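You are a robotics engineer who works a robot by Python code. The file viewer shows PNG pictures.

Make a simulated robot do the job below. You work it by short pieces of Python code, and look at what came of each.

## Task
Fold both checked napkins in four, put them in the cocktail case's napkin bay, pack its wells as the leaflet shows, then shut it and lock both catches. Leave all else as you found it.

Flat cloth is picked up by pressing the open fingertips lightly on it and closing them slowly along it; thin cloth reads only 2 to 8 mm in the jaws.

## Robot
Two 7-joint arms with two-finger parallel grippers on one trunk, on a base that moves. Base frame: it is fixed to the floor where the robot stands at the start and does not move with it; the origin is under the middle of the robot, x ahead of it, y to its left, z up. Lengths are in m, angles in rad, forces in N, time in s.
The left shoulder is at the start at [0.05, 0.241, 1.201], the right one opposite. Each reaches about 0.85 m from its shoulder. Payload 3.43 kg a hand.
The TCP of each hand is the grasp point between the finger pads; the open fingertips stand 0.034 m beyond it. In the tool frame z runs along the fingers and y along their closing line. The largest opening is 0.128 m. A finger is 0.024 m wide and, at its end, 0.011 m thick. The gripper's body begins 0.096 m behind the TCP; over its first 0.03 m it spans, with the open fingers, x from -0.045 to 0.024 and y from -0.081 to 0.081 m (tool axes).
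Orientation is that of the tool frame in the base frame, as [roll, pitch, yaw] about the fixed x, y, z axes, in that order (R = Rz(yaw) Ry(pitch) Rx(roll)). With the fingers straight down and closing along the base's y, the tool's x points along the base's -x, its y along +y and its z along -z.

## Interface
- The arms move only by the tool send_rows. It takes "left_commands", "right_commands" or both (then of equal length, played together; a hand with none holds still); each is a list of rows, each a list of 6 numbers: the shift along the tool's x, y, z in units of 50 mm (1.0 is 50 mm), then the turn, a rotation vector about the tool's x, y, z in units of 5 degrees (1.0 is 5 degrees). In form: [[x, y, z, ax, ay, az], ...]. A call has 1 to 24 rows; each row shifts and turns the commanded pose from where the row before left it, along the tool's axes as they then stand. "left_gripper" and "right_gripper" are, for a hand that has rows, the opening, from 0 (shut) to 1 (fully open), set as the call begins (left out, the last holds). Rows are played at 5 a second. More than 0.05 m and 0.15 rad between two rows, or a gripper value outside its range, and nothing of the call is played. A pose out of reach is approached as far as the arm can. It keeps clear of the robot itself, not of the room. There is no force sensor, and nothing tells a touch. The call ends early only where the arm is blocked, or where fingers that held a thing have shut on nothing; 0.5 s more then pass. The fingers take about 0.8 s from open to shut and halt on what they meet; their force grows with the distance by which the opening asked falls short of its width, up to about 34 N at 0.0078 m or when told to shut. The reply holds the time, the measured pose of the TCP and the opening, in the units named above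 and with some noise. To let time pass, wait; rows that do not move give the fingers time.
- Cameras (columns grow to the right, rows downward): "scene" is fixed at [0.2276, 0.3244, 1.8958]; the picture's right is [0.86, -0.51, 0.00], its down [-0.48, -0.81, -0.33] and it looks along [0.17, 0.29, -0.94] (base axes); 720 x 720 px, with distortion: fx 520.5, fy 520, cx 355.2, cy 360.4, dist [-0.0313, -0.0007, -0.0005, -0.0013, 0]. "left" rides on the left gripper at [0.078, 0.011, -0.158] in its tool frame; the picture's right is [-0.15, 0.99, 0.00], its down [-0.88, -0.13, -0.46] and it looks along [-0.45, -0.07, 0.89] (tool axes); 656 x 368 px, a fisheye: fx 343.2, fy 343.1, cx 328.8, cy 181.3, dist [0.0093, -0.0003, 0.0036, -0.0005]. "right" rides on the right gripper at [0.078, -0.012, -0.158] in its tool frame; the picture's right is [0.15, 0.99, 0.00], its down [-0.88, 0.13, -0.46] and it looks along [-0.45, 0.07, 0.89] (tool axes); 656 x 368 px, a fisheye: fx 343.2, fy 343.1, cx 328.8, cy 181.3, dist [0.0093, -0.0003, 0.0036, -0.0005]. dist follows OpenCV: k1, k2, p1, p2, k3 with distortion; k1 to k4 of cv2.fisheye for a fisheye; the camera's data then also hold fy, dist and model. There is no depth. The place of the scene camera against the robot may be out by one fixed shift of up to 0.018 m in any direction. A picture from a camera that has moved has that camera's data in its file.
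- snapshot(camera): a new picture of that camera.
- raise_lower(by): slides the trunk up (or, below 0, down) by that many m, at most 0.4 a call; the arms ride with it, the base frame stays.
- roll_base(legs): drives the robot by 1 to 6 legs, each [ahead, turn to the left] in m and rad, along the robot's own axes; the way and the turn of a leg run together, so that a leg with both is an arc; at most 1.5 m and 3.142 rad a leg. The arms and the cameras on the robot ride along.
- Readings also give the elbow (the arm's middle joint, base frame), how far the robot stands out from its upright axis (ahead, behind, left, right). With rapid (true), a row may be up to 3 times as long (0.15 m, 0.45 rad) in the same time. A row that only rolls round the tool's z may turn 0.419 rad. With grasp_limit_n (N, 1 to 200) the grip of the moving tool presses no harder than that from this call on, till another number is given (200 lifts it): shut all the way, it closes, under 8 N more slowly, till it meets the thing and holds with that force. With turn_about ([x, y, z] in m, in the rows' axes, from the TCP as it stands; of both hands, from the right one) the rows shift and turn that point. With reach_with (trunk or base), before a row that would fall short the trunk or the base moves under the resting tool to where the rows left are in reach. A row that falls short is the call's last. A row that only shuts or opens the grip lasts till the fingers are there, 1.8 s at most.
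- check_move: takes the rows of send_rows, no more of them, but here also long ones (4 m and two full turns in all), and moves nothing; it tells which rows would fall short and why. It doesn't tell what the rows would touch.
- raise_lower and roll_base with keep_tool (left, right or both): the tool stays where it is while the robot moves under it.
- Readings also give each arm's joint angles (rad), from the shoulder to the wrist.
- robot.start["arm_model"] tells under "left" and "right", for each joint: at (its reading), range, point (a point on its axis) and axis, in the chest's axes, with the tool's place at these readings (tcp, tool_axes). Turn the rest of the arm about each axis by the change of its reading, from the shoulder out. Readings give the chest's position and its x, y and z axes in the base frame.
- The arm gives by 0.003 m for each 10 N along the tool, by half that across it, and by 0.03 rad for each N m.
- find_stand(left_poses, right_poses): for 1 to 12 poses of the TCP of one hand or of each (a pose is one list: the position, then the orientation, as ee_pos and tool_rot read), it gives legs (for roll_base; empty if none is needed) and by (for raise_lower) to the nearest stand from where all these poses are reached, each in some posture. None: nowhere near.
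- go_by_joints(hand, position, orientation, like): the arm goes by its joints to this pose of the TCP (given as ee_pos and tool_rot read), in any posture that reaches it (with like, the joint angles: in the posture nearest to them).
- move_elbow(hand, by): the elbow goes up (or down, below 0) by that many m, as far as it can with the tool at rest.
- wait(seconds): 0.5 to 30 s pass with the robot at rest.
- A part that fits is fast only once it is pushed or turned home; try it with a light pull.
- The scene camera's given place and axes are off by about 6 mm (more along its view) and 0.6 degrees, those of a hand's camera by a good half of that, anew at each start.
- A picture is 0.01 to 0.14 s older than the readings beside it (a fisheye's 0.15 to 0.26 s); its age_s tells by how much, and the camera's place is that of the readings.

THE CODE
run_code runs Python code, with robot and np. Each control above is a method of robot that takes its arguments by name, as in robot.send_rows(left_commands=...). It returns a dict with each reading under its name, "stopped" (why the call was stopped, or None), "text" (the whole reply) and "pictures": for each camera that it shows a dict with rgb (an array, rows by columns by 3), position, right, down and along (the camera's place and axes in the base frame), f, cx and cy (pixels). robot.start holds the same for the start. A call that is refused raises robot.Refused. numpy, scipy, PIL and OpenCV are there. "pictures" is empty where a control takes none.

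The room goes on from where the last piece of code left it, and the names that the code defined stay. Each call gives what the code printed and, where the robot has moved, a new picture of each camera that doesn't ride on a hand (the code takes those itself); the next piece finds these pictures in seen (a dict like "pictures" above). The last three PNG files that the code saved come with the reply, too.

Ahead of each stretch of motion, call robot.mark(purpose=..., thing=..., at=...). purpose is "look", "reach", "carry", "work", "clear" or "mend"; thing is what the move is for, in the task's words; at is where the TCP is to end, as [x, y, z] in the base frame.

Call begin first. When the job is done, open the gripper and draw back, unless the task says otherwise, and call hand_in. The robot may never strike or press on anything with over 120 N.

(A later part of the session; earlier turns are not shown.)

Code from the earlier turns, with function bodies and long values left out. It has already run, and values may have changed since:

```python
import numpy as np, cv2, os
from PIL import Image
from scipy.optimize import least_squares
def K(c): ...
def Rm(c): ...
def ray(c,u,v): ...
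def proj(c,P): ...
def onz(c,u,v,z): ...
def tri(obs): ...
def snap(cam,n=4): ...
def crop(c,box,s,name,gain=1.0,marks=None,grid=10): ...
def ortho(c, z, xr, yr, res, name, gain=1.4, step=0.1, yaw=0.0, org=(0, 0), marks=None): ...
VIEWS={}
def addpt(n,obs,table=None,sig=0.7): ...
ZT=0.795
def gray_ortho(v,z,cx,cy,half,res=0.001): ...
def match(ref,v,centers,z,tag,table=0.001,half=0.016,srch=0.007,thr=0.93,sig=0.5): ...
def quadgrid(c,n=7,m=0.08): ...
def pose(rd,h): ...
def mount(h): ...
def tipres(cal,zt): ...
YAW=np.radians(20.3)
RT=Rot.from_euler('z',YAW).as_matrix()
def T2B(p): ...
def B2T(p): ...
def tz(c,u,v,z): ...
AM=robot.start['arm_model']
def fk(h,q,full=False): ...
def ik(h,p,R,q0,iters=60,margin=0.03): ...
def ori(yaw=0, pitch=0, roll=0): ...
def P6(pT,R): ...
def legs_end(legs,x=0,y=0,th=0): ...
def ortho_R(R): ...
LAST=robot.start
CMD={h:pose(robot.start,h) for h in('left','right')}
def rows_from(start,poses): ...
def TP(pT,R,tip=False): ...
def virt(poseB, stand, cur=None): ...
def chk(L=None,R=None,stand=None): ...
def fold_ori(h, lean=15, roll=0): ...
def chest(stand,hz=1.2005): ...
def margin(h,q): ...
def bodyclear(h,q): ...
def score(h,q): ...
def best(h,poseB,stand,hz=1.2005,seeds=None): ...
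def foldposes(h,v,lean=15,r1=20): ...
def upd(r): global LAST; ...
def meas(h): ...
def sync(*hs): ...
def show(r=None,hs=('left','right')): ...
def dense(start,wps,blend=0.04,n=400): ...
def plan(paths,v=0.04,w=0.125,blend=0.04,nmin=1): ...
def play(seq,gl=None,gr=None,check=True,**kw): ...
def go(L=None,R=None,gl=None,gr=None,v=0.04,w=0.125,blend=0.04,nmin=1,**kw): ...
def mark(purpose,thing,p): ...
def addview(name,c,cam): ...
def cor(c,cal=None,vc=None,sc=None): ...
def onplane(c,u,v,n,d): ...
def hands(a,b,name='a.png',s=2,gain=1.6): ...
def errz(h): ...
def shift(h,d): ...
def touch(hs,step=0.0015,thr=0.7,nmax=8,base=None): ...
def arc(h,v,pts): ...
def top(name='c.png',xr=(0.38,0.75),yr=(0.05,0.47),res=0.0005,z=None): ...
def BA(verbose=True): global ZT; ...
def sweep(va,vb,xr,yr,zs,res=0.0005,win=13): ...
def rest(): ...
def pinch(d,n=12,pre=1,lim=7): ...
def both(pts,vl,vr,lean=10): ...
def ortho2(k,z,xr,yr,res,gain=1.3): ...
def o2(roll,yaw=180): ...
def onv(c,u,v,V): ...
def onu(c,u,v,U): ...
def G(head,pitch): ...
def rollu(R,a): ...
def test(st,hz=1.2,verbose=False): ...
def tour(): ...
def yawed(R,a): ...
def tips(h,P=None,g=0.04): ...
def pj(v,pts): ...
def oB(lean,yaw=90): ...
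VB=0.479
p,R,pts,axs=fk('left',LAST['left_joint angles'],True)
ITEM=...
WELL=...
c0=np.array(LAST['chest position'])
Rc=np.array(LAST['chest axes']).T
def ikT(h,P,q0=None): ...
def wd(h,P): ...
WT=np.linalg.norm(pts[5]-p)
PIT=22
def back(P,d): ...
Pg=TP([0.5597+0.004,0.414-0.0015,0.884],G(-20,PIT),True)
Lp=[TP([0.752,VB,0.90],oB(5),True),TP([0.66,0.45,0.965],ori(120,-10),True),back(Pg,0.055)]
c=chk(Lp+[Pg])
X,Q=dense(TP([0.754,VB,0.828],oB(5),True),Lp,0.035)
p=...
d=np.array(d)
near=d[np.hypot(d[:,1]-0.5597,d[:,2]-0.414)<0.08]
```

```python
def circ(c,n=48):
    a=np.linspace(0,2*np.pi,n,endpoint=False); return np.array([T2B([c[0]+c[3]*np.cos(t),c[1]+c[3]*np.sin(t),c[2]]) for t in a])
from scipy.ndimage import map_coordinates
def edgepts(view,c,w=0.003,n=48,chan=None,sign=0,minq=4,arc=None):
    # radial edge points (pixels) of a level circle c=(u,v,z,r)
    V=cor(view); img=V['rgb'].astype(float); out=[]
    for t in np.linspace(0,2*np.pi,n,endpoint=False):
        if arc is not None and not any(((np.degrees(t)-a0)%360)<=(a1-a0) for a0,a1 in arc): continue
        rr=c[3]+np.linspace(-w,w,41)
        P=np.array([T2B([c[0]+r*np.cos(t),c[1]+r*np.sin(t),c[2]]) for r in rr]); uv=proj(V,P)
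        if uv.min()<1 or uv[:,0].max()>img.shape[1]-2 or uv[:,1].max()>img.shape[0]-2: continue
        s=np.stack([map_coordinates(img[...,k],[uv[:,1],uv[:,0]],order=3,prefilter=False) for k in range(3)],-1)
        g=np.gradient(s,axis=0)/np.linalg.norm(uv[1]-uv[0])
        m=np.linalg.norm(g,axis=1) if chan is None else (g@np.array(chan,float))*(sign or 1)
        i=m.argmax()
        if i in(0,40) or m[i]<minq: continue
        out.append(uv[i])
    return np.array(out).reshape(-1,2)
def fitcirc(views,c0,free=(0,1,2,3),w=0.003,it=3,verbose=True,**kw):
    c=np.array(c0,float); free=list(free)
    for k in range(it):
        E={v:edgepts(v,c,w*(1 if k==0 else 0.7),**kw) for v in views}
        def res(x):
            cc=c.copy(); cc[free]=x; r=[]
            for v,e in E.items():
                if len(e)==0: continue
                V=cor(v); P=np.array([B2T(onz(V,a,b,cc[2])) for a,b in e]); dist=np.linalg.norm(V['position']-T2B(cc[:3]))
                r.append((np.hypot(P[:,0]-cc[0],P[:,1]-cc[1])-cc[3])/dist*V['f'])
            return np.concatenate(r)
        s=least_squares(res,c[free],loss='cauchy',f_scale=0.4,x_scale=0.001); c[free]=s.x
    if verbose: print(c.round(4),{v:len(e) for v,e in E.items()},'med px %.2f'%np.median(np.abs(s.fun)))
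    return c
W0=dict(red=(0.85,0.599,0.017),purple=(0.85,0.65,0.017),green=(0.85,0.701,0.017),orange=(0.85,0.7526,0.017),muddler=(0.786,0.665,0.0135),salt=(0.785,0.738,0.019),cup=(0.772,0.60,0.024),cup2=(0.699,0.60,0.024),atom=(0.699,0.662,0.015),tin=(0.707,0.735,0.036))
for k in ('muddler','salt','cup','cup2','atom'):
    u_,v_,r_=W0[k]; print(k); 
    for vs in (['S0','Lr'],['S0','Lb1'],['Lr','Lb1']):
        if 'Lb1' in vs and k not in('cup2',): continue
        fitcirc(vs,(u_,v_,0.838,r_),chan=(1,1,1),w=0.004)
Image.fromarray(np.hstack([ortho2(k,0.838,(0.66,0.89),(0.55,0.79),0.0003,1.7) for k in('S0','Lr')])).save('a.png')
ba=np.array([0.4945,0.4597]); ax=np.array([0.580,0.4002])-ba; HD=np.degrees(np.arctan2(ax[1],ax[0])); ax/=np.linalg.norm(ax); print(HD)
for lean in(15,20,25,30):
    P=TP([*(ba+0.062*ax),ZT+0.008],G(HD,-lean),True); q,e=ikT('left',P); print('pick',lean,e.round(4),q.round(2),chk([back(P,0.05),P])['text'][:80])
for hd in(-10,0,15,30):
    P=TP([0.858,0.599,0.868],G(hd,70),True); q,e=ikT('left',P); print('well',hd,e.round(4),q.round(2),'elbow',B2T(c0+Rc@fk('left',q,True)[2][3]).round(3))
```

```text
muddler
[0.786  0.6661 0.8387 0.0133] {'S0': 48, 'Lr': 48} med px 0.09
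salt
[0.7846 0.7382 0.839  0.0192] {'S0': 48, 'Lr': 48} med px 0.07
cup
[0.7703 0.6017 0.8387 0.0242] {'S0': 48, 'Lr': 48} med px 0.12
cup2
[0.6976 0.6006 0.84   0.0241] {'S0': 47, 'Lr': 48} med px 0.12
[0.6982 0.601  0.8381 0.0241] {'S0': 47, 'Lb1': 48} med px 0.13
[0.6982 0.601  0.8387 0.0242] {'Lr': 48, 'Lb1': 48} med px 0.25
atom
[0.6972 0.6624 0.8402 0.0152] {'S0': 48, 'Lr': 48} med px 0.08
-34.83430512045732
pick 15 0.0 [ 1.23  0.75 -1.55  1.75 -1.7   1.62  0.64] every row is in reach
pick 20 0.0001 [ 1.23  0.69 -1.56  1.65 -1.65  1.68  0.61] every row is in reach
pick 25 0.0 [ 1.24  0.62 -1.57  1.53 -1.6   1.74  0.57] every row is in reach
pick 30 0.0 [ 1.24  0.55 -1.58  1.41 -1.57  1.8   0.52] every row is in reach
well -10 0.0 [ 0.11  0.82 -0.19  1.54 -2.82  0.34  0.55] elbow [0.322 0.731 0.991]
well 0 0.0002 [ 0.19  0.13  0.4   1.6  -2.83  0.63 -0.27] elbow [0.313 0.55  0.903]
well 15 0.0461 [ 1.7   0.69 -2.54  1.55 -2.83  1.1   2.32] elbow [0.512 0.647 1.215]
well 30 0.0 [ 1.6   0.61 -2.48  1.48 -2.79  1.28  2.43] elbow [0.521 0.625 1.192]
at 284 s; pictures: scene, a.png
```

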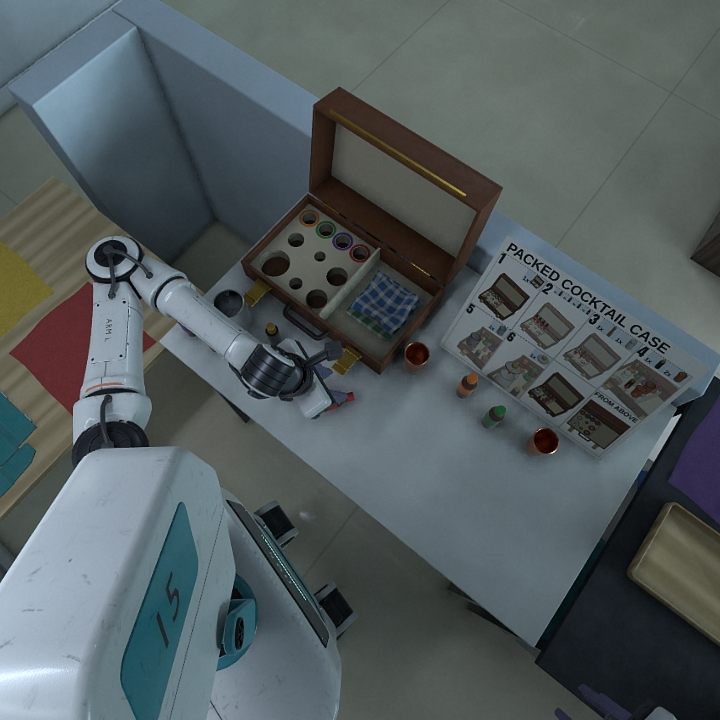

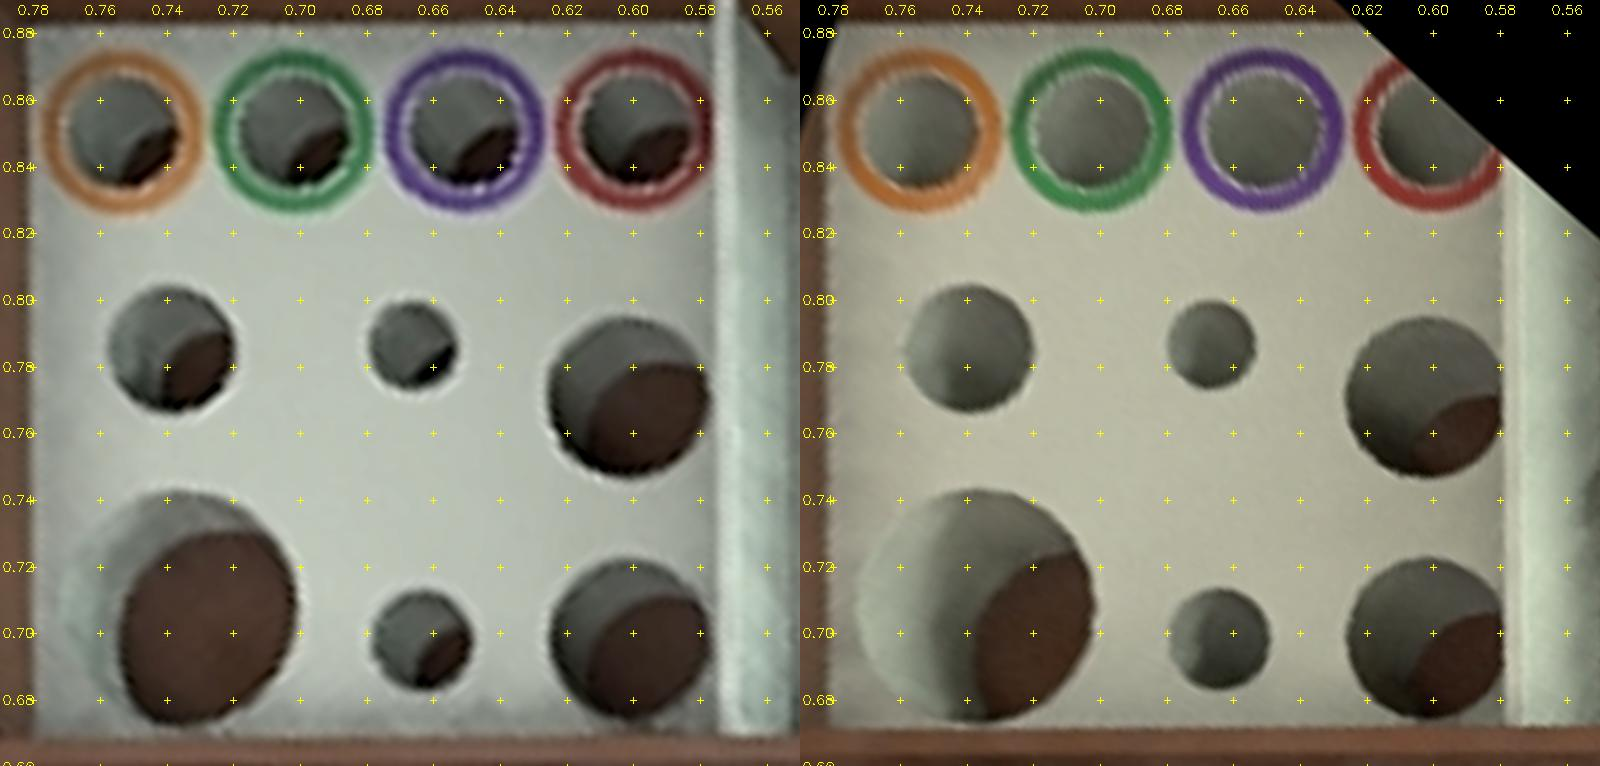

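```python
WC={}
for k in ('red','purple','green','orange'):
    u_,v_,r_=W0[k]; print(k)
    a=fitcirc(['S0'],(u_+0.001,v_+0.001,0.839,0.0245),free=(0,1,3),chan=(1,1,1),w=0.0025)
    b=fitcirc(['Lr'],(u_+0.001,v_+0.001,0.839,0.0245),free=(0,1,3),chan=(1,1,1),w=0.0025)
    WC[k]=(a[:2]+b[:2])/2
for k in ('muddler','salt','cup','cup2','atom','tin'):
    u_,v_,r_=W0[k]; print(k)
    kw=dict(arc=[(-100,40),(150,260)]) if k=='tin' else {}
    a=fitcirc(['S0'],(u_,v_+0.001,0.839,r_),free=(0,1,3),chan=(1,1,1),w=0.003,**kw); b=fitcirc(['Lr'],(u_,v_+0.001,0.839,r_),free=(0,1,3),chan=(1,1,1),w=0.003,**kw)
    WC[k]=(a[:2]+b[:2])/2
print({k:v.round(4) for k,v in WC.items()})
def trace(h,wps,q0=None,start=None,verbose=True):
    X,Q=dense(start or CMD[h],wps,0.03); q=np.array(LAST[h+'_joint angles'] if q0 is None else q0); out=[]
    for i in list(range(0,len(X),max(1,len(X)//40)))+[len(X)-1]:
        q,e=ikT(h,(X[i],Q[i]),q); pts=fk(h,q,True)[2]; out.append((e,*q,*B2T(c0+Rc@pts[3]),*B2T(c0+Rc@pts[5])))
    out=np.array(out)
    if verbose: print('max e %.4f'%out[:,0].max(),'end q',out[-1,1:8].round(2),'qmin',out[:,1:8].min(0).round(2),'elbow',out[-1,8:11].round(3),'wrist',out[-1,11:].round(3))
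    return out
for lean in (30,35):
    Pp=TP([*(ba+0.062*ax),0.808],G(HD,-lean),True)
    for hd in(-25,-10,0,15):
        wps=[Pp,(Pp[0]+[0,0,0.08],Pp[1]),TP([0.72,0.52,0.98],G((HD+hd)/2,20),True),TP([0.855,0.60,0.925],G(hd,90-lean),True),TP([0.855,0.60,0.868],G(hd,90-lean),True)]
        print(lean,hd,end=' '); trace('left',wps); print('    ',chk(wps)['text'][:300])
```

```text
red
[0.8506 0.5992 0.839  0.0243] {'S0': 47} med px 0.08
[0.8501 0.5992 0.839  0.0243] {'Lr': 28} med px 0.07
purple
[0.8503 0.6504 0.839  0.0243] {'S0': 48} med px 0.06
[0.85   0.6504 0.839  0.0243] {'Lr': 48} med px 0.06
green
[0.8501 0.7015 0.839  0.0244] {'S0': 48} med px 0.08
[0.8499 0.7017 0.839  0.0244] {'Lr': 48} med px 0.09
orange
[0.8497 0.7529 0.839  0.0244] {'S0': 48} med px 0.09
[0.8499 0.7531 0.839  0.0245] {'Lr': 48} med px 0.10
muddler
[0.7859 0.666  0.839  0.0133] {'S0': 48} med px 0.05
[0.7858 0.6658 0.839  0.0132] {'Lr': 48} med px 0.08
salt
[0.7847 0.7381 0.839  0.0191] {'S0': 48} med px 0.04
[0.7846 0.7382 0.839  0.0192] {'Lr': 48} med px 0.08
cup
[0.7704 0.6013 0.839  0.0243] {'S0': 48} med px 0.06
[0.7701 0.6017 0.839  0.0242] {'Lr': 48} med px 0.09
cup2
[0.698  0.6009 0.839  0.0241] {'S0': 47} med px 0.09
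[0.6981 0.6013 0.839  0.0242] {'Lr': 47} med px 0.18
atom
[0.6975 0.663  0.839  0.0151] {'S0': 48} med px 0.05
[0.6978 0.6634 0.839  0.0153] {'Lr': 48} med px 0.08
tin
[0.7073 0.7354 0.839  0.0351] {'S0': 33} med px 0.05
[0.7077 0.7358 0.839  0.0351] {'Lr': 33} med px 0.15
{'red': array([0.8503, 0.5992]), 'purple': array([0.8502, 0.6504]), 'green': array([0.85  , 0.7016]), 'orange': array([0.8498, 0.753 ]), 'muddler': array([0.7858, 0.6659]), 'salt': array([0.7846, 0.7382]), 'cup': array([0.7702, 0.6015]), 'cup2': array([0.698 , 0.6011]), 'atom': array([0.6976, 0.6632]), 'tin': array([0.7075, 0.7356])}
30 -25 max e 0.0025 end q [ 0.84  1.26 -1.26  1.4  -1.3   0.11 -0.45] qmin [ 0.84  0.57 -1.55  1.4  -2.01  0.11 -0.45] elbow [0.383 0.782 1.129] wrist [0.643 0.699 1.003]
     every row is in reach
30 -10 max e 0.0025 end q [ 0.57  1.18 -0.92  1.57 -2.83  0.42  1.08] qmin [ 0.57  0.57 -1.55  1.45 -2.83  0.42  0.46] elbow [0.373 0.776 1.097] wrist [0.625 0.641 1.003]
     every row is in reach
30 0 max e 0.0077 end q [ 0.19  0.58  0.02  1.62 -2.83  0.8   0.32] qmin [ 0.19  0.57 -1.55  1.46 -2.83  0.73  0.32] elbow [0.334 0.671 0.949] wrist [0.623 0.608 1.005]
     left hand would fall short: row 5 (row 5: joint 5 at its end (1 is at the shoulder); short by 0.021 m and 0.0 rad; another posture of the arm reaches the last pose; with reach_with the robot looks for a place from which the rows are in reach)
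30 15 max e 0.1496 end q [ 1.8   0.85 -2.54  1.68 -2.83  0.95  2.18] qmin [ 1.17  0.57 -2.54  1.46 -2.83  0.94  0.55] elbow [0.486 0.692 1.232] wrist [0.626 0.533 1.018]
     left hand would fall short: row 5 (row 5: joint 3, 5 at its end (1 is at the shoulder); short by 0.025 m and 0.0 rad; another posture of the arm reaches the last pose; with reach_with the robot looks for a place from which the rows are in reach)
35 -25 max e 0.0025 end q [ 0.98  1.25 -1.37  1.4  -1.51  0.22 -0.2 ] qmin [ 0.98  0.5  -1.56  1.33 -2.01  0.22 -0.2 ] elbow [0.391 0.78  1.14 ] wrist [0.654 0.693 1.023]
     every row is in reach
35 -10 max e 0.0025 end q [ 0.96  1.23 -1.36  1.56 -2.66  0.44  1.09] qmin [ 0.96  0.5  -1.57  1.33 -2.66  0.44  0.46] elbow [0.394 0.776 1.134] wrist [0.637 0.638 1.023]
     every row is in reach
35 0 max e 0.0025 end q [ 1.    1.18 -1.4   1.62 -2.83  0.67  1.36] qmin [ 1.    0.51 -1.57  1.34 -2.83  0.67  0.51] elbow [0.407 0.766 1.13 ] wrist [0.634 0.6   1.023]
     every row is in reach
35 15 max e 0.0025 end q [ 1.35  1.04 -1.85  1.62 -2.83  0.96  1.74] qmin [ 1.12  0.5  -1.85  1.33 -2.83  0.96  0.5 ] elbow [0.452 0.733 1.158] wrist [0.642 0.543 1.023]
     every row is in reach
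at 284 s; pictures: scene
```

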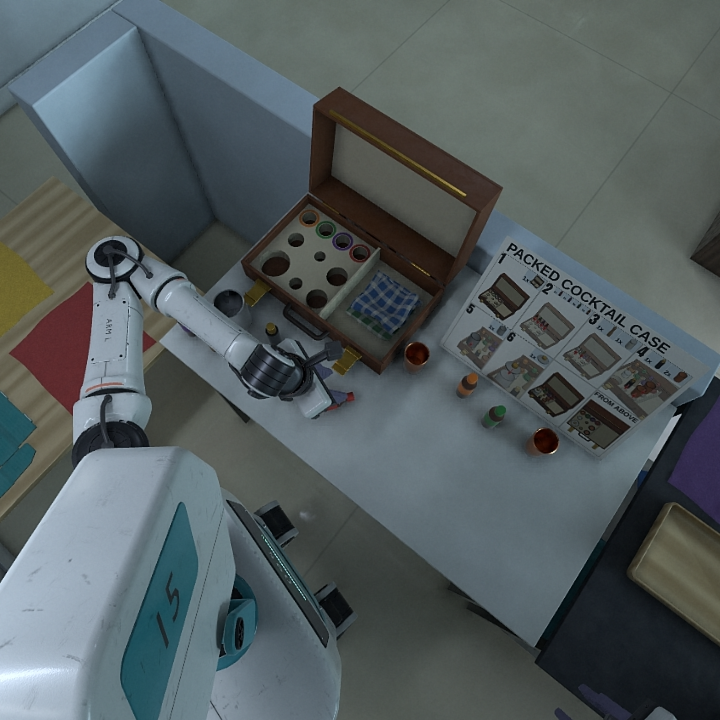

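```python
oF=G(HD,-35); gp=ba+0.057*ax
Pp=TP([*gp,0.8087],oF,True)
mark('mend','red bottle',Pp)
go(L=[TP([*gp,0.85],oF,True)],v=0.02,w=0.12)
show(hs=['left']); rest()
addview('La',snap('left',4),'left')
ortho(cor('La'),ZT+0.015,(0.46,0.64),(0.33,0.51),0.0002,'b.png',yaw=YAW,step=0.02,gain=1.5,marks=[B2T(t)[:2] for t in tips('left',Pp,0.045)]+[ba,ba+0.104*ax])
crop(VIEWS['La'],(0,0,656,368),2,'a.png',1.4,grid=20)
```

```text
left tcp [0.5581 0.4153 0.8778] tip [0.542  0.4264 0.85  ] err mm [ 0.8 -0.7 -0.1] deg [-0.1  0.2 -0.1] grip 0.0444 q [ 1.42  0.52 -1.75  1.38 -1.36  1.83  0.51]
t 286.2 chest [0.1223 0.2999 1.2003]
at 287 s; pictures: scene, b.png, a.png
```

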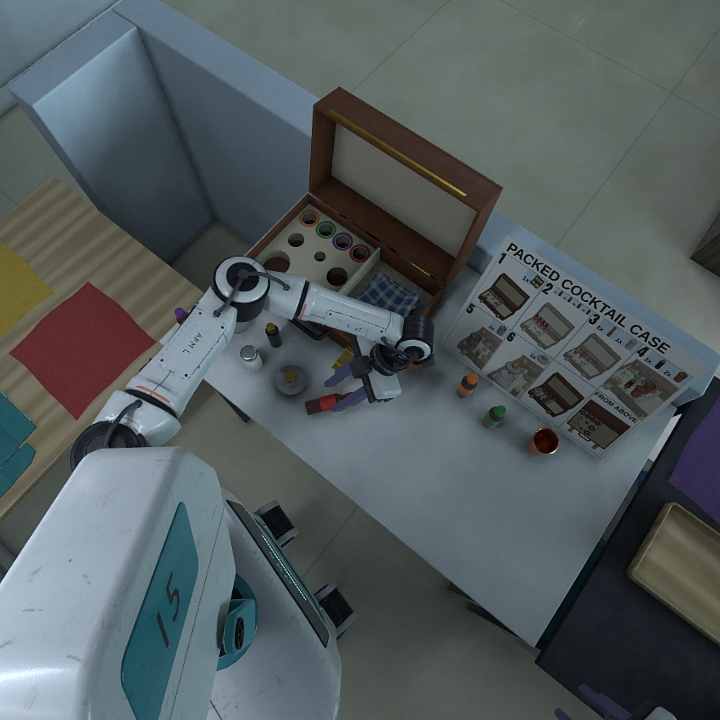

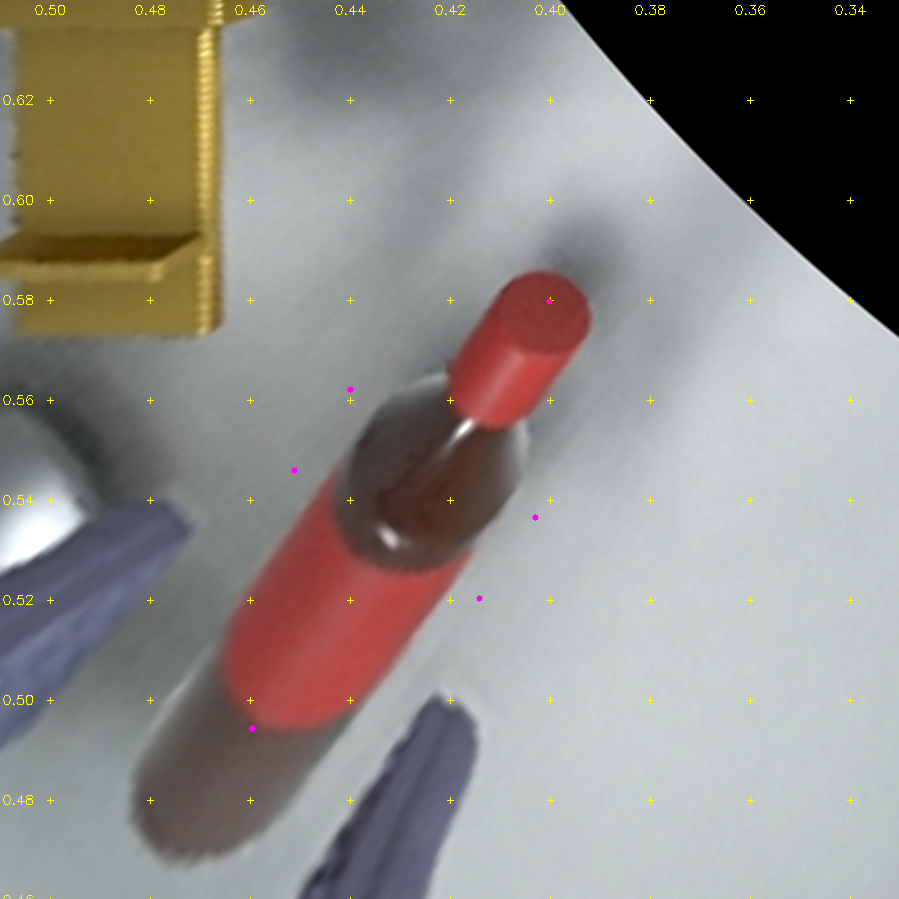

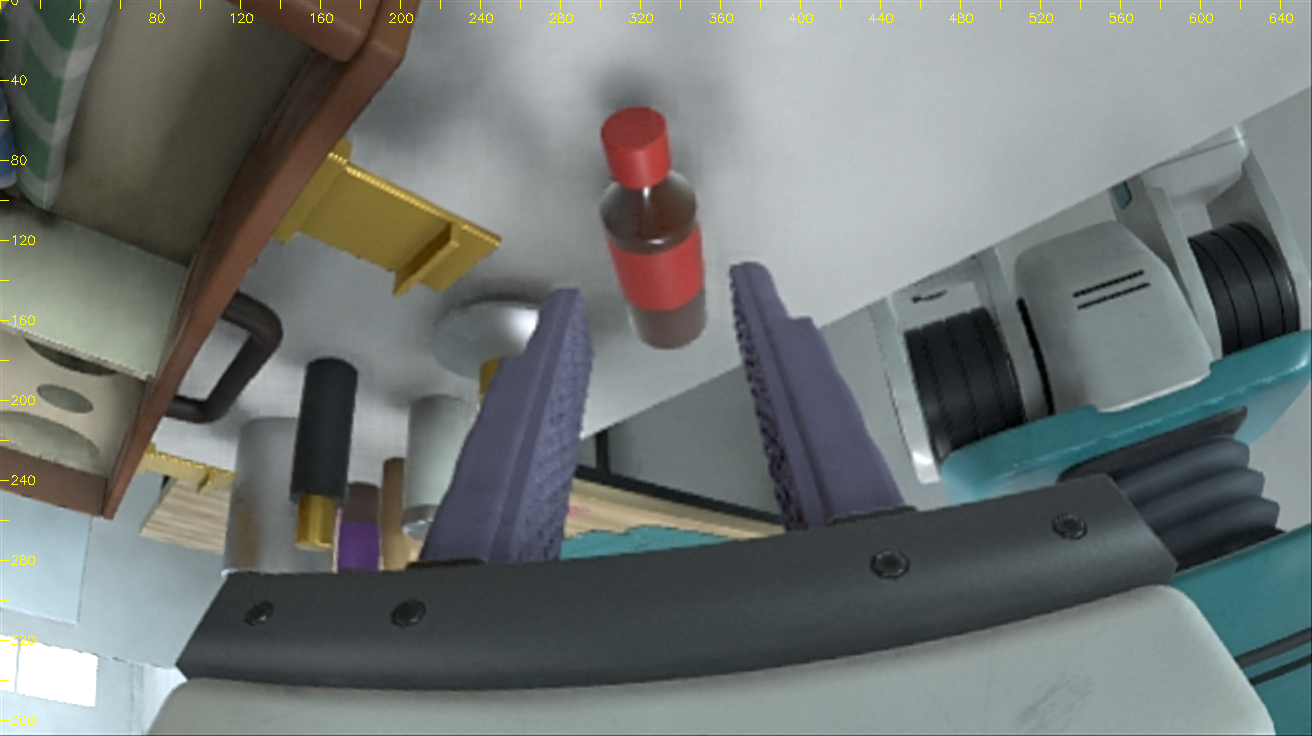

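```python
addview('Lc1',VIEWS['La'],'left')
Pp=TP([gp[0]-0.0008,gp[1]+0.0007,0.8090],oF,True)
go(L=[Pp],v=0.012)
show(hs=['left'])
def grip(h,n=25,g=0.0):
    r=upd(robot.send_rows(**{h+'_commands':[[0]*6],h+'_gripper':g/0.128},grasp_limit_n=n)); print('grip',r[h+'_grip_width'],r['stopped']); return r
grip('left',25); show(hs=['left']); rest()
Pm=meas('left')
addview('Lh',snap('left',4),'left'); crop(VIEWS['Lh'],(220,20,440,260),4,'a.png',1.4)
addview('S',snap('scene',4),'scene'); crop(VIEWS['S'],(280,340,400,450),8,'c.png',1.8)
```

```text
left tcp [0.5573 0.4163 0.8363] tip [0.5413 0.4274 0.8085] err mm [ 0.9 -0.4 -0.6] deg [-0.1  0.  -0.1] grip 0.0444 q [ 1.35  0.49 -1.78  1.32 -1.4   1.77  0.48]
t 288.1 chest [0.1223 0.2999 1.2003]
grip 0.031 None
left tcp [0.5573 0.4163 0.8363] tip [0.5412 0.4275 0.8085] err mm [ 0.8 -0.4 -0.6] deg [-0.1  0.  -0.1] grip 0.031 q [ 1.35  0.49 -1.78  1.32 -1.41  1.77  0.48]
t 289.3 chest [0.1223 0.2999 1.2003]
at 290 s; pictures: scene, a.png, c.png
```

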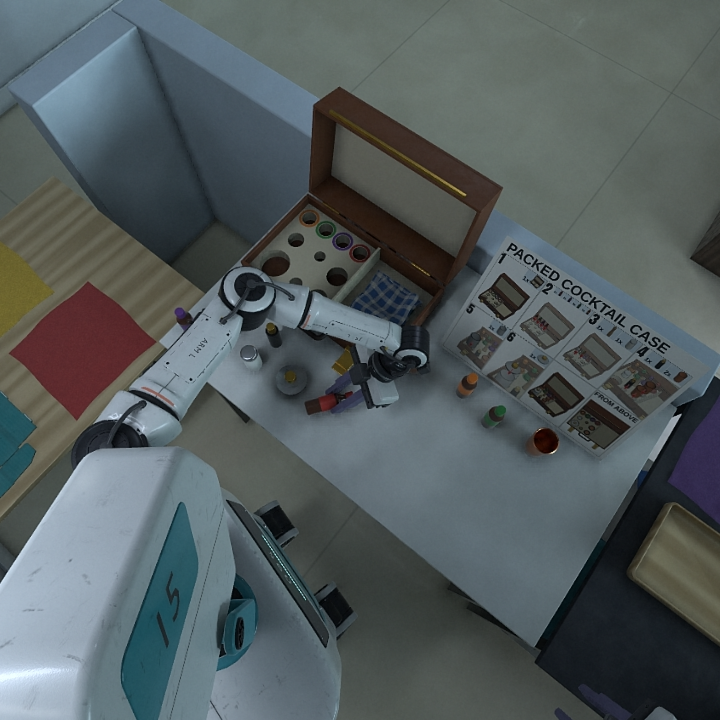

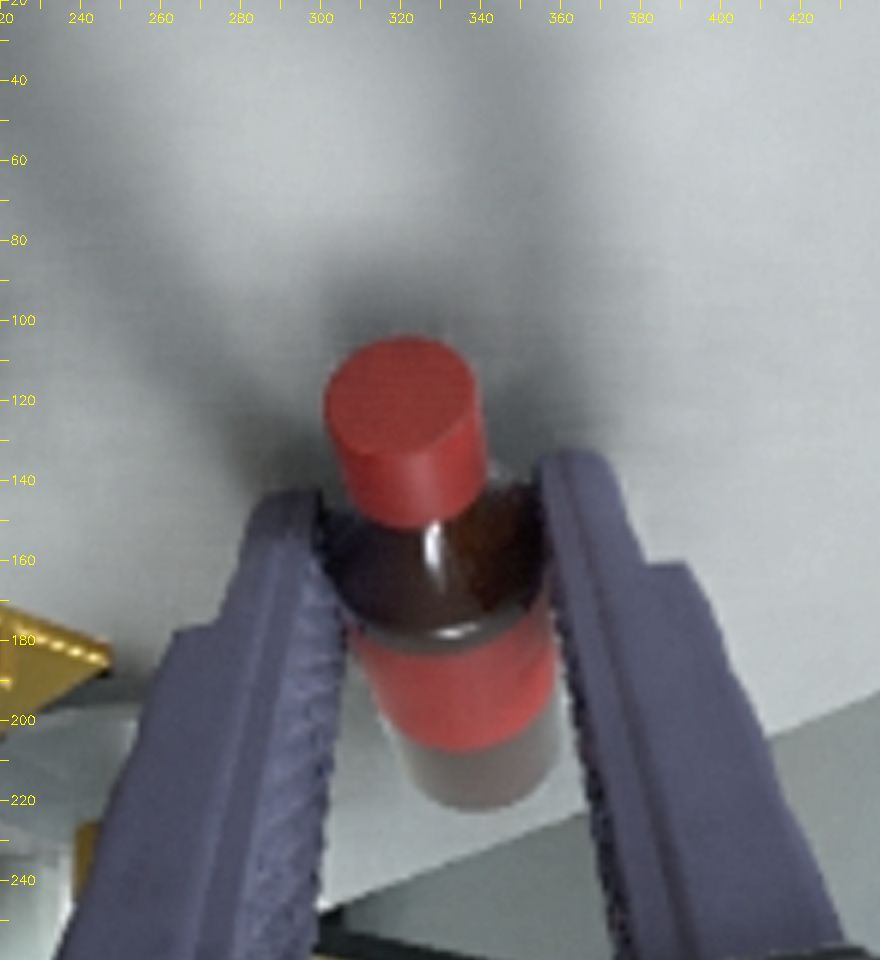

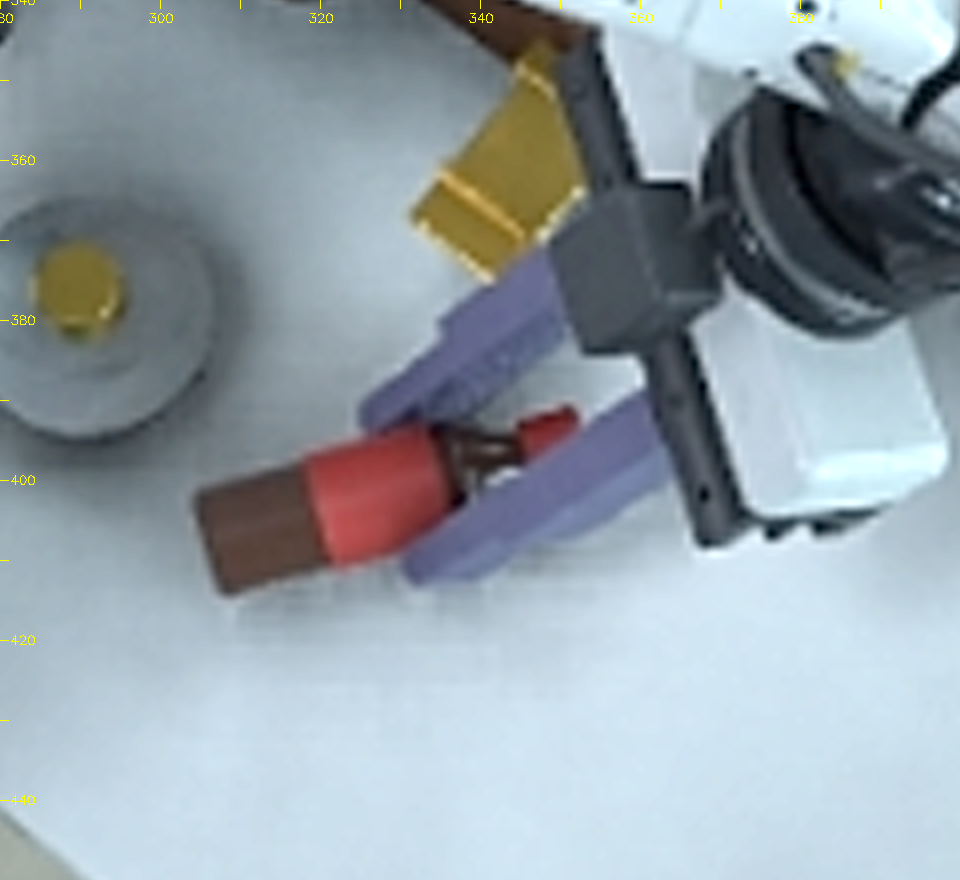

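```python
ZF=0.839; ZB=0.806
B=T2B([*ba,0.8138]); aB=T2B([*ax,0.0])
Bt=Pm[1].T@(B-Pm[0]); At=Pm[1].T@aB; print('base in tool',Bt.round(4),'axis in tool',At.round(3)); Bt[1]=0; At[1]=0; At/=np.linalg.norm(At)
# cap centre seen in the hand picture, for the offset across the axis
V=cor('Lh'); d=ray(V,319.8,118.3); o=V['position']; t=((B+0.104*aB-o)@aB)/(d@aB); print('cap centre',B2T(o+t*d),'expected',B2T(B+0.104*aB))
def place(R,uv,z,Bt): return (T2B([uv[0],uv[1],z])-R@Bt,R)
pf=np.degrees(np.arctan2(At[0],-At[2])); print('pitch',pf)
Rw=G(-12,pf); print('axis',(RT.T@Rw@At).round(4))
wps=[(CMD['left'][0]+[0,0,0.09],oF),TP([0.72,0.52,0.975],G(-23,18),True),place(Rw,WC['red'],0.885,Bt),place(Rw,WC['red'],0.846,Bt)]
trace('left',wps+[place(Rw,WC['red'],0.807,Bt)]); print(chk(wps+[place(Rw,WC['red'],0.807,Bt)])['text'][:300])
sq=plan({'left':wps},0.028,0.11,0.03); print('lowest base z over the case walls',[(B2T(p+R@Bt).round(3).tolist()) for p,R in sq['left']][::2])
```

```text
base in tool [-0.0496  0.0004  0.0622] axis in tool [ 0.819 -0.002 -0.574]
cap centre [0.58   0.4005 0.815 ] expected [0.5799 0.4003 0.8138]
pitch 54.992064080847804
axis [ 0. -0.  1.]
max e 0.0003 end q [ 1.11  1.24 -1.56  1.54 -2.69  0.36  1.15] qmin [ 1.11  0.49 -1.78  1.32 -2.69  0.36  0.45] elbow [0.401 0.775 1.147] wrist [0.639 0.644 1.019]
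every row is in reach
lowest base z over the case walls [[0.494, 0.46, 0.824], [0.494, 0.46, 0.871], [0.515, 0.471, 0.906], [0.556, 0.489, 0.91], [0.599, 0.506, 0.915], [0.645, 0.522, 0.924], [0.694, 0.539, 0.928], [0.747, 0.559, 0.911], [0.801, 0.579, 0.896], [0.849, 0.599, 0.875], [0.85, 0.599, 0.846]]
at 290 s; pictures: scene
```

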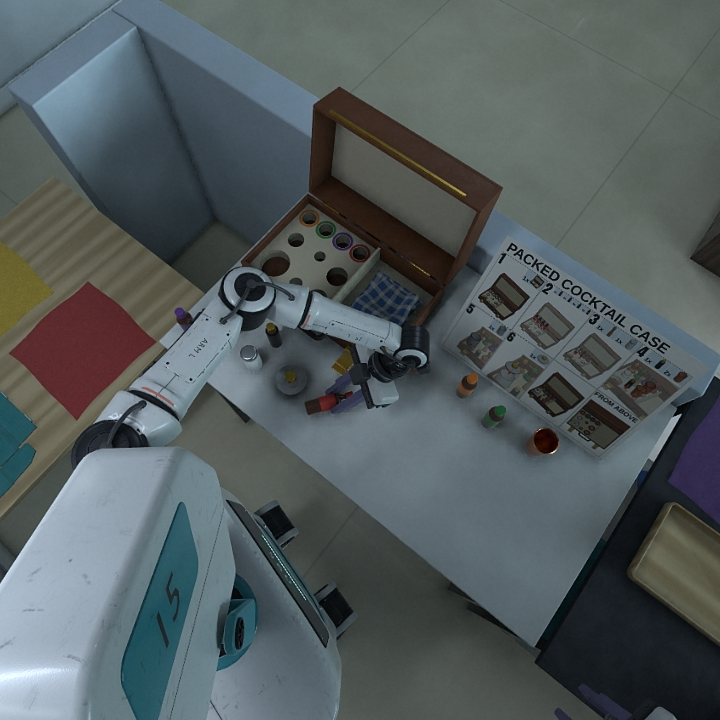

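```python
B=T2B([*ba,0.8145]); Bt=Pm[1].T@(B-Pm[0]); Bt[1]=0
wps=[(CMD['left'][0]+[0,0,0.09],oF),TP([0.72,0.52,0.975],G(-23,18),True),place(Rw,WC['red'],0.885,Bt),place(Rw,WC['red'],0.846,Bt)]
mark('carry','red bottle',place(Rw,WC['red'],0.807,Bt))
go(L=wps,v=0.028,w=0.11,blend=0.03)
show(hs=['left']); rest(); print(LAST['left_elbow'],B2T(LAST['left_elbow']))
def draw(view,box,s,name,circs,gain=1.6):
    o=crop(VIEWS[view],box,s,None,gain)
    for c,col in circs:
        uv=proj(cor(view),c); 
        for m in uv: cv2.circle(o,(int(round((m[0]-box[0])*s)),int(round((m[1]-box[1])*s))),1,col,-1)
    if name: Image.fromarray(o).save(name)
    return o
def held(Bt,At,s,r,h='left',n=48):
    p,R=meas(h); c=p+R@(Bt+At*s); e1=R[:,1]; e2=np.cross(R@At,e1); return np.array([c+r*(np.cos(t)*e1+np.sin(t)*e2) for t in np.linspace(0,2*np.pi,n,endpoint=False)])
addview('La',snap('left',4),'left'); addview('S',snap('scene',4),'scene')
cs=[(held(Bt,At,0,0.0155),(0,255,255)),(held(Bt,At,0.104,0.009),(0,255,255)),(circ((*WC['red'],ZF,0.0243)),(255,255,0)),(circ((*WC['red'],ZF,0.0168)),(255,0,255))]
draw('La',(270,90,410,270),6,'a.png',cs); draw('S',(325,215,395,285),12,'c.png',cs,1.9)
```

```text
left tcp [0.8299 0.6035 0.9223] tip [0.8571 0.5976 0.9027] err mm [ 0.9 -0.3  0. ] deg [ 0.1  0.1 -0.1] grip 0.031 q [ 1.26  1.28 -1.65  1.6  -2.52  0.41  1.02]
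t 294.5 chest [0.1224 0.2998 1.2001]
[0.101, 0.87, 1.166] [0.3966 0.7809 1.166 ]
at 295 s; pictures: scene, a.png, c.png
```

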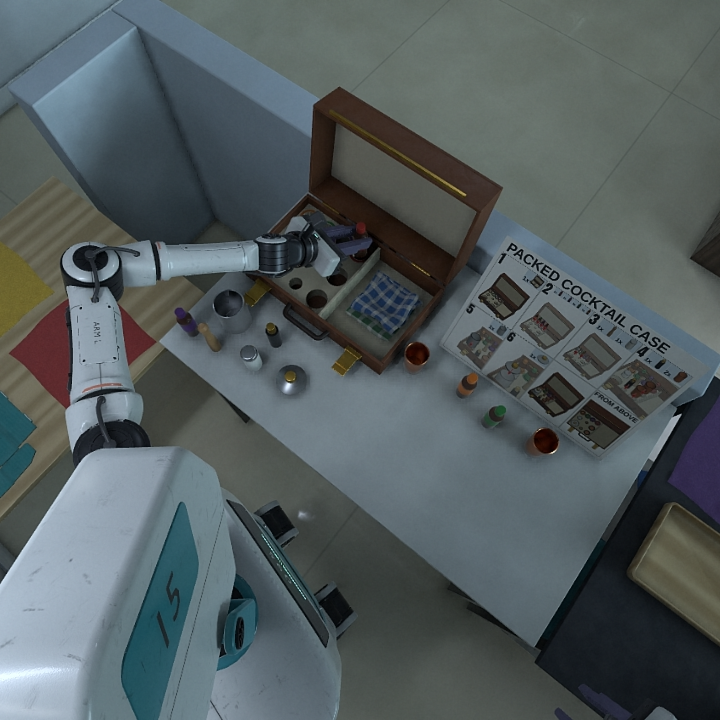

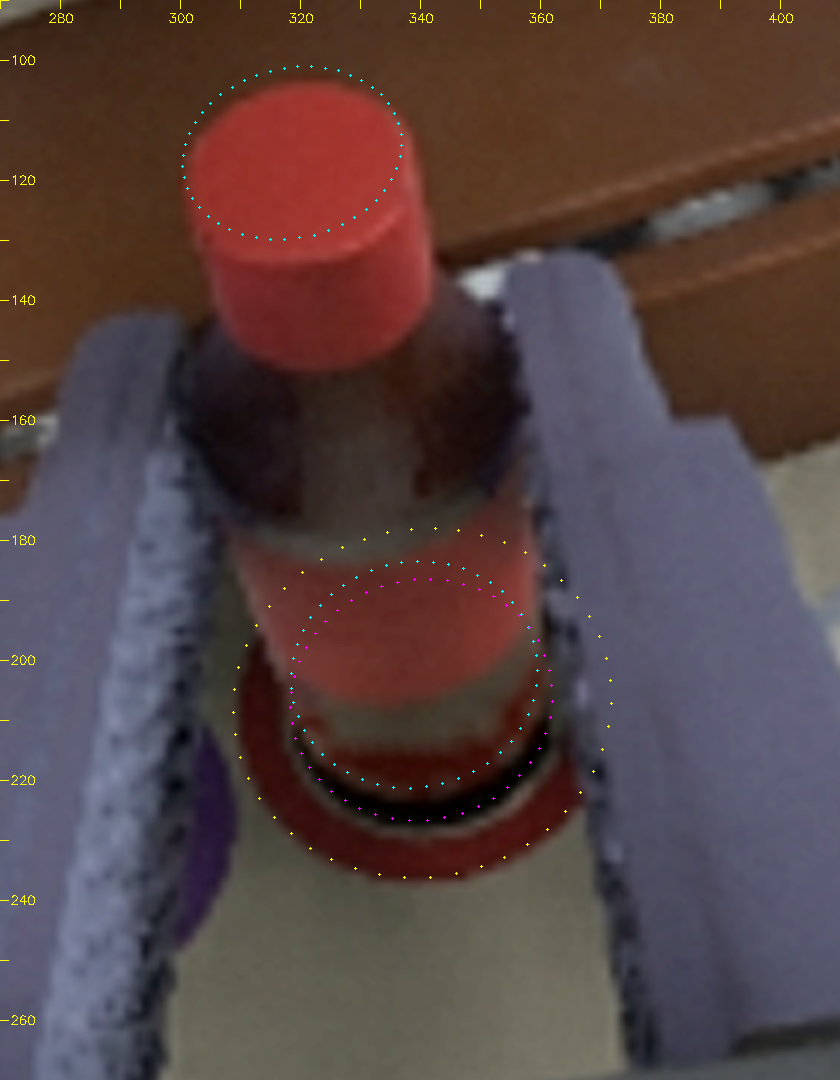

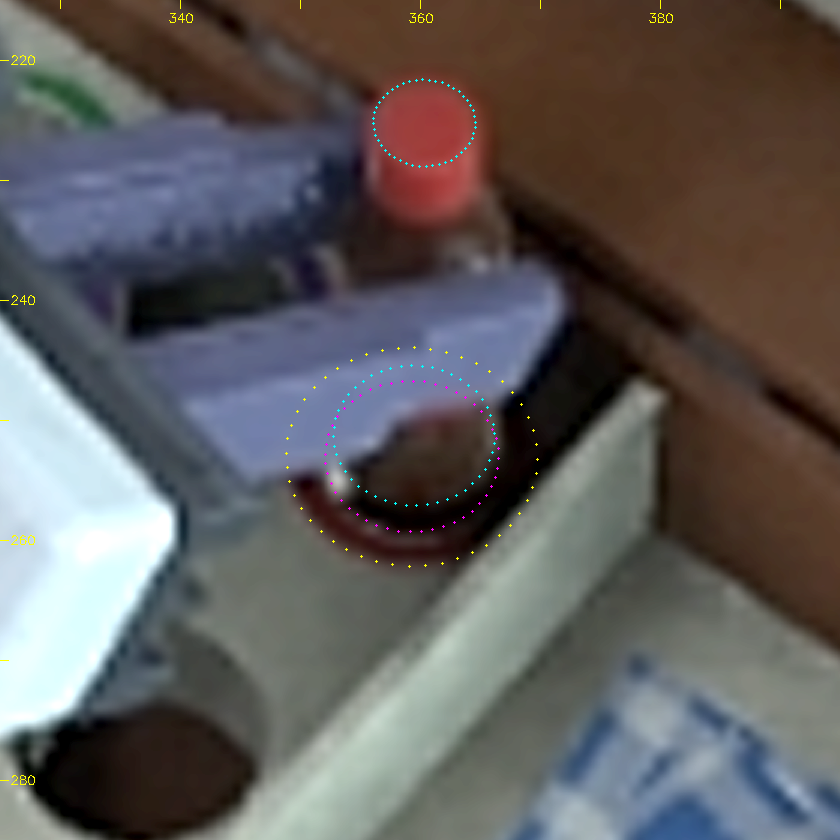

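```python
go(L=[place(Rw,WC['red'],0.828,Bt)],v=0.007)
show(hs=['left']); e=errz('left'); print(e)
if e<1.0:
    go(L=[place(Rw,WC['red'],0.8075,Bt)],v=0.007); show(hs=['left'])
rest(); addview('La',snap('left',3),'left'); crop(VIEWS['La'],(200,60,460,280),4,'a.png',1.8)
```

```text
left tcp [0.8298 0.6039 0.9044] tip [0.8569 0.5982 0.8848] err mm [0.7 0.2 0.1] deg [ 0.1  0.2 -0. ] grip 0.031 q [ 1.21  1.26 -1.62  1.57 -2.59  0.39  1.08]
t 296.2 chest [0.1225 0.2999 1.2   ]
0.1205404944272237
left tcp [0.83   0.603  0.8853] tip [0.8573 0.5973 0.8658] err mm [ 1.  -0.7  1.5] deg [ 0.2 -0.1  0. ] grip 0.031 q [ 1.13  1.23 -1.58  1.54 -2.68  0.36  1.15]
t 297.3 chest [0.1221 0.2999 1.2001]
at 298 s; pictures: scene, a.png
```

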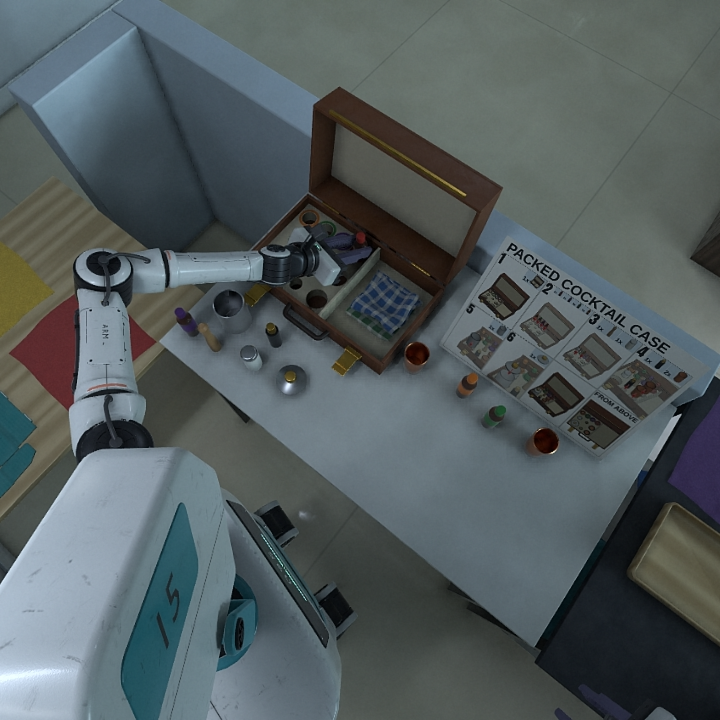

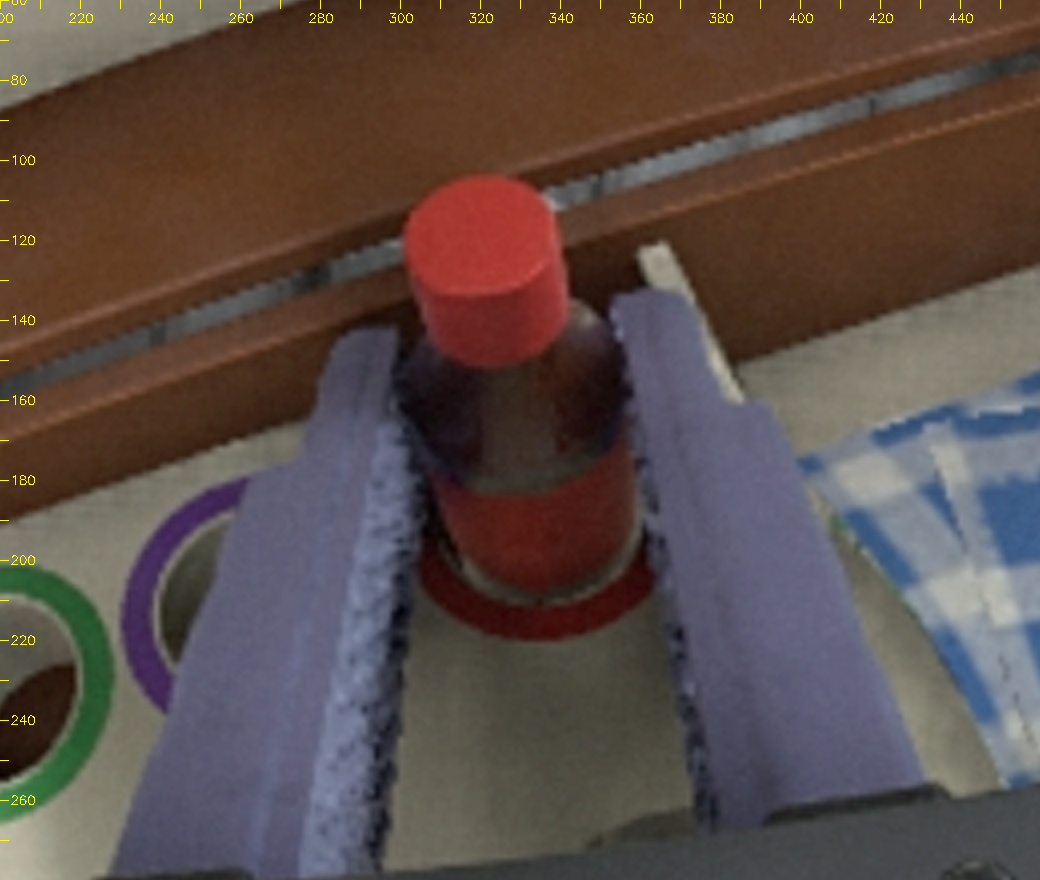

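```python
def release(h,g):
    r=upd(robot.send_rows(**{h+'_commands':[[0]*6],h+'_gripper':g/0.128})); return r
mark('clear','red bottle',back(CMD['left'],0.06))
release('left',0.041)
def capgrip(uv,hd,z=0.8855,pit=None,ahead=0.004):
    return TP([uv[0]+ahead*np.cos(np.radians(hd)),uv[1]+ahead*np.sin(np.radians(hd)),z],G(hd,PIT if pit is None else pit),True)
Pg=capgrip((0.473,0.783),0)
b1=back(CMD['left'],0.05)
Lp=[(b1[0]+[0,0,0.02],b1[1]),TP([0.70,0.68,0.965],G(-8,35),True),TP([0.50,0.775,0.96],G(0,PIT),True),back(Pg,0.05)]
trace('left',Lp+[Pg]); print(chk(Lp+[Pg])['text'][:200])
mark('reach','purple bottle',Pg)
go(L=Lp,v=0.032,w=0.11,blend=0.03)
show(hs=['left']); rest()
addview('Lp',snap('left',4),'left'); crop(VIEWS['Lp'],(0,0,656,368),2,'a.png',1.4,grid=20)
cp=fitcirc(['Lp'],(0.473,0.783,0.902,0.009),free=(0,1,3),w=0.005)
draw('Lp',(270,70,390,190),6,'b.png',[(circ(cp),(255,255,0))])
```

```text
max e 0.0003 end q [ 1.43  2.34 -1.76  2.22 -1.73  0.89  0.15] qmin [ 1.12  1.23 -1.76  1.54 -2.69  0.36  0.1 ] elbow [0.089 0.799 1.226] wrist [0.376 0.783 1.136]
every row is in reach
left tcp [0.4462 0.7816 0.9625] tip [0.4591 0.7815 0.9311] err mm [ 0.6 -1.4 -0.9] deg [-0.1 -0.4  0.1] grip 0.0408 q [ 1.43  2.45 -1.61  2.28 -1.6   1.01  0.08]
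t 302.3 chest [0.1223 0.2999 1.2008]
[0.473  0.7828 0.902  0.0114] {'Lp': 41} med px 0.65
at 303 s; pictures: scene, a.png, b.png
```

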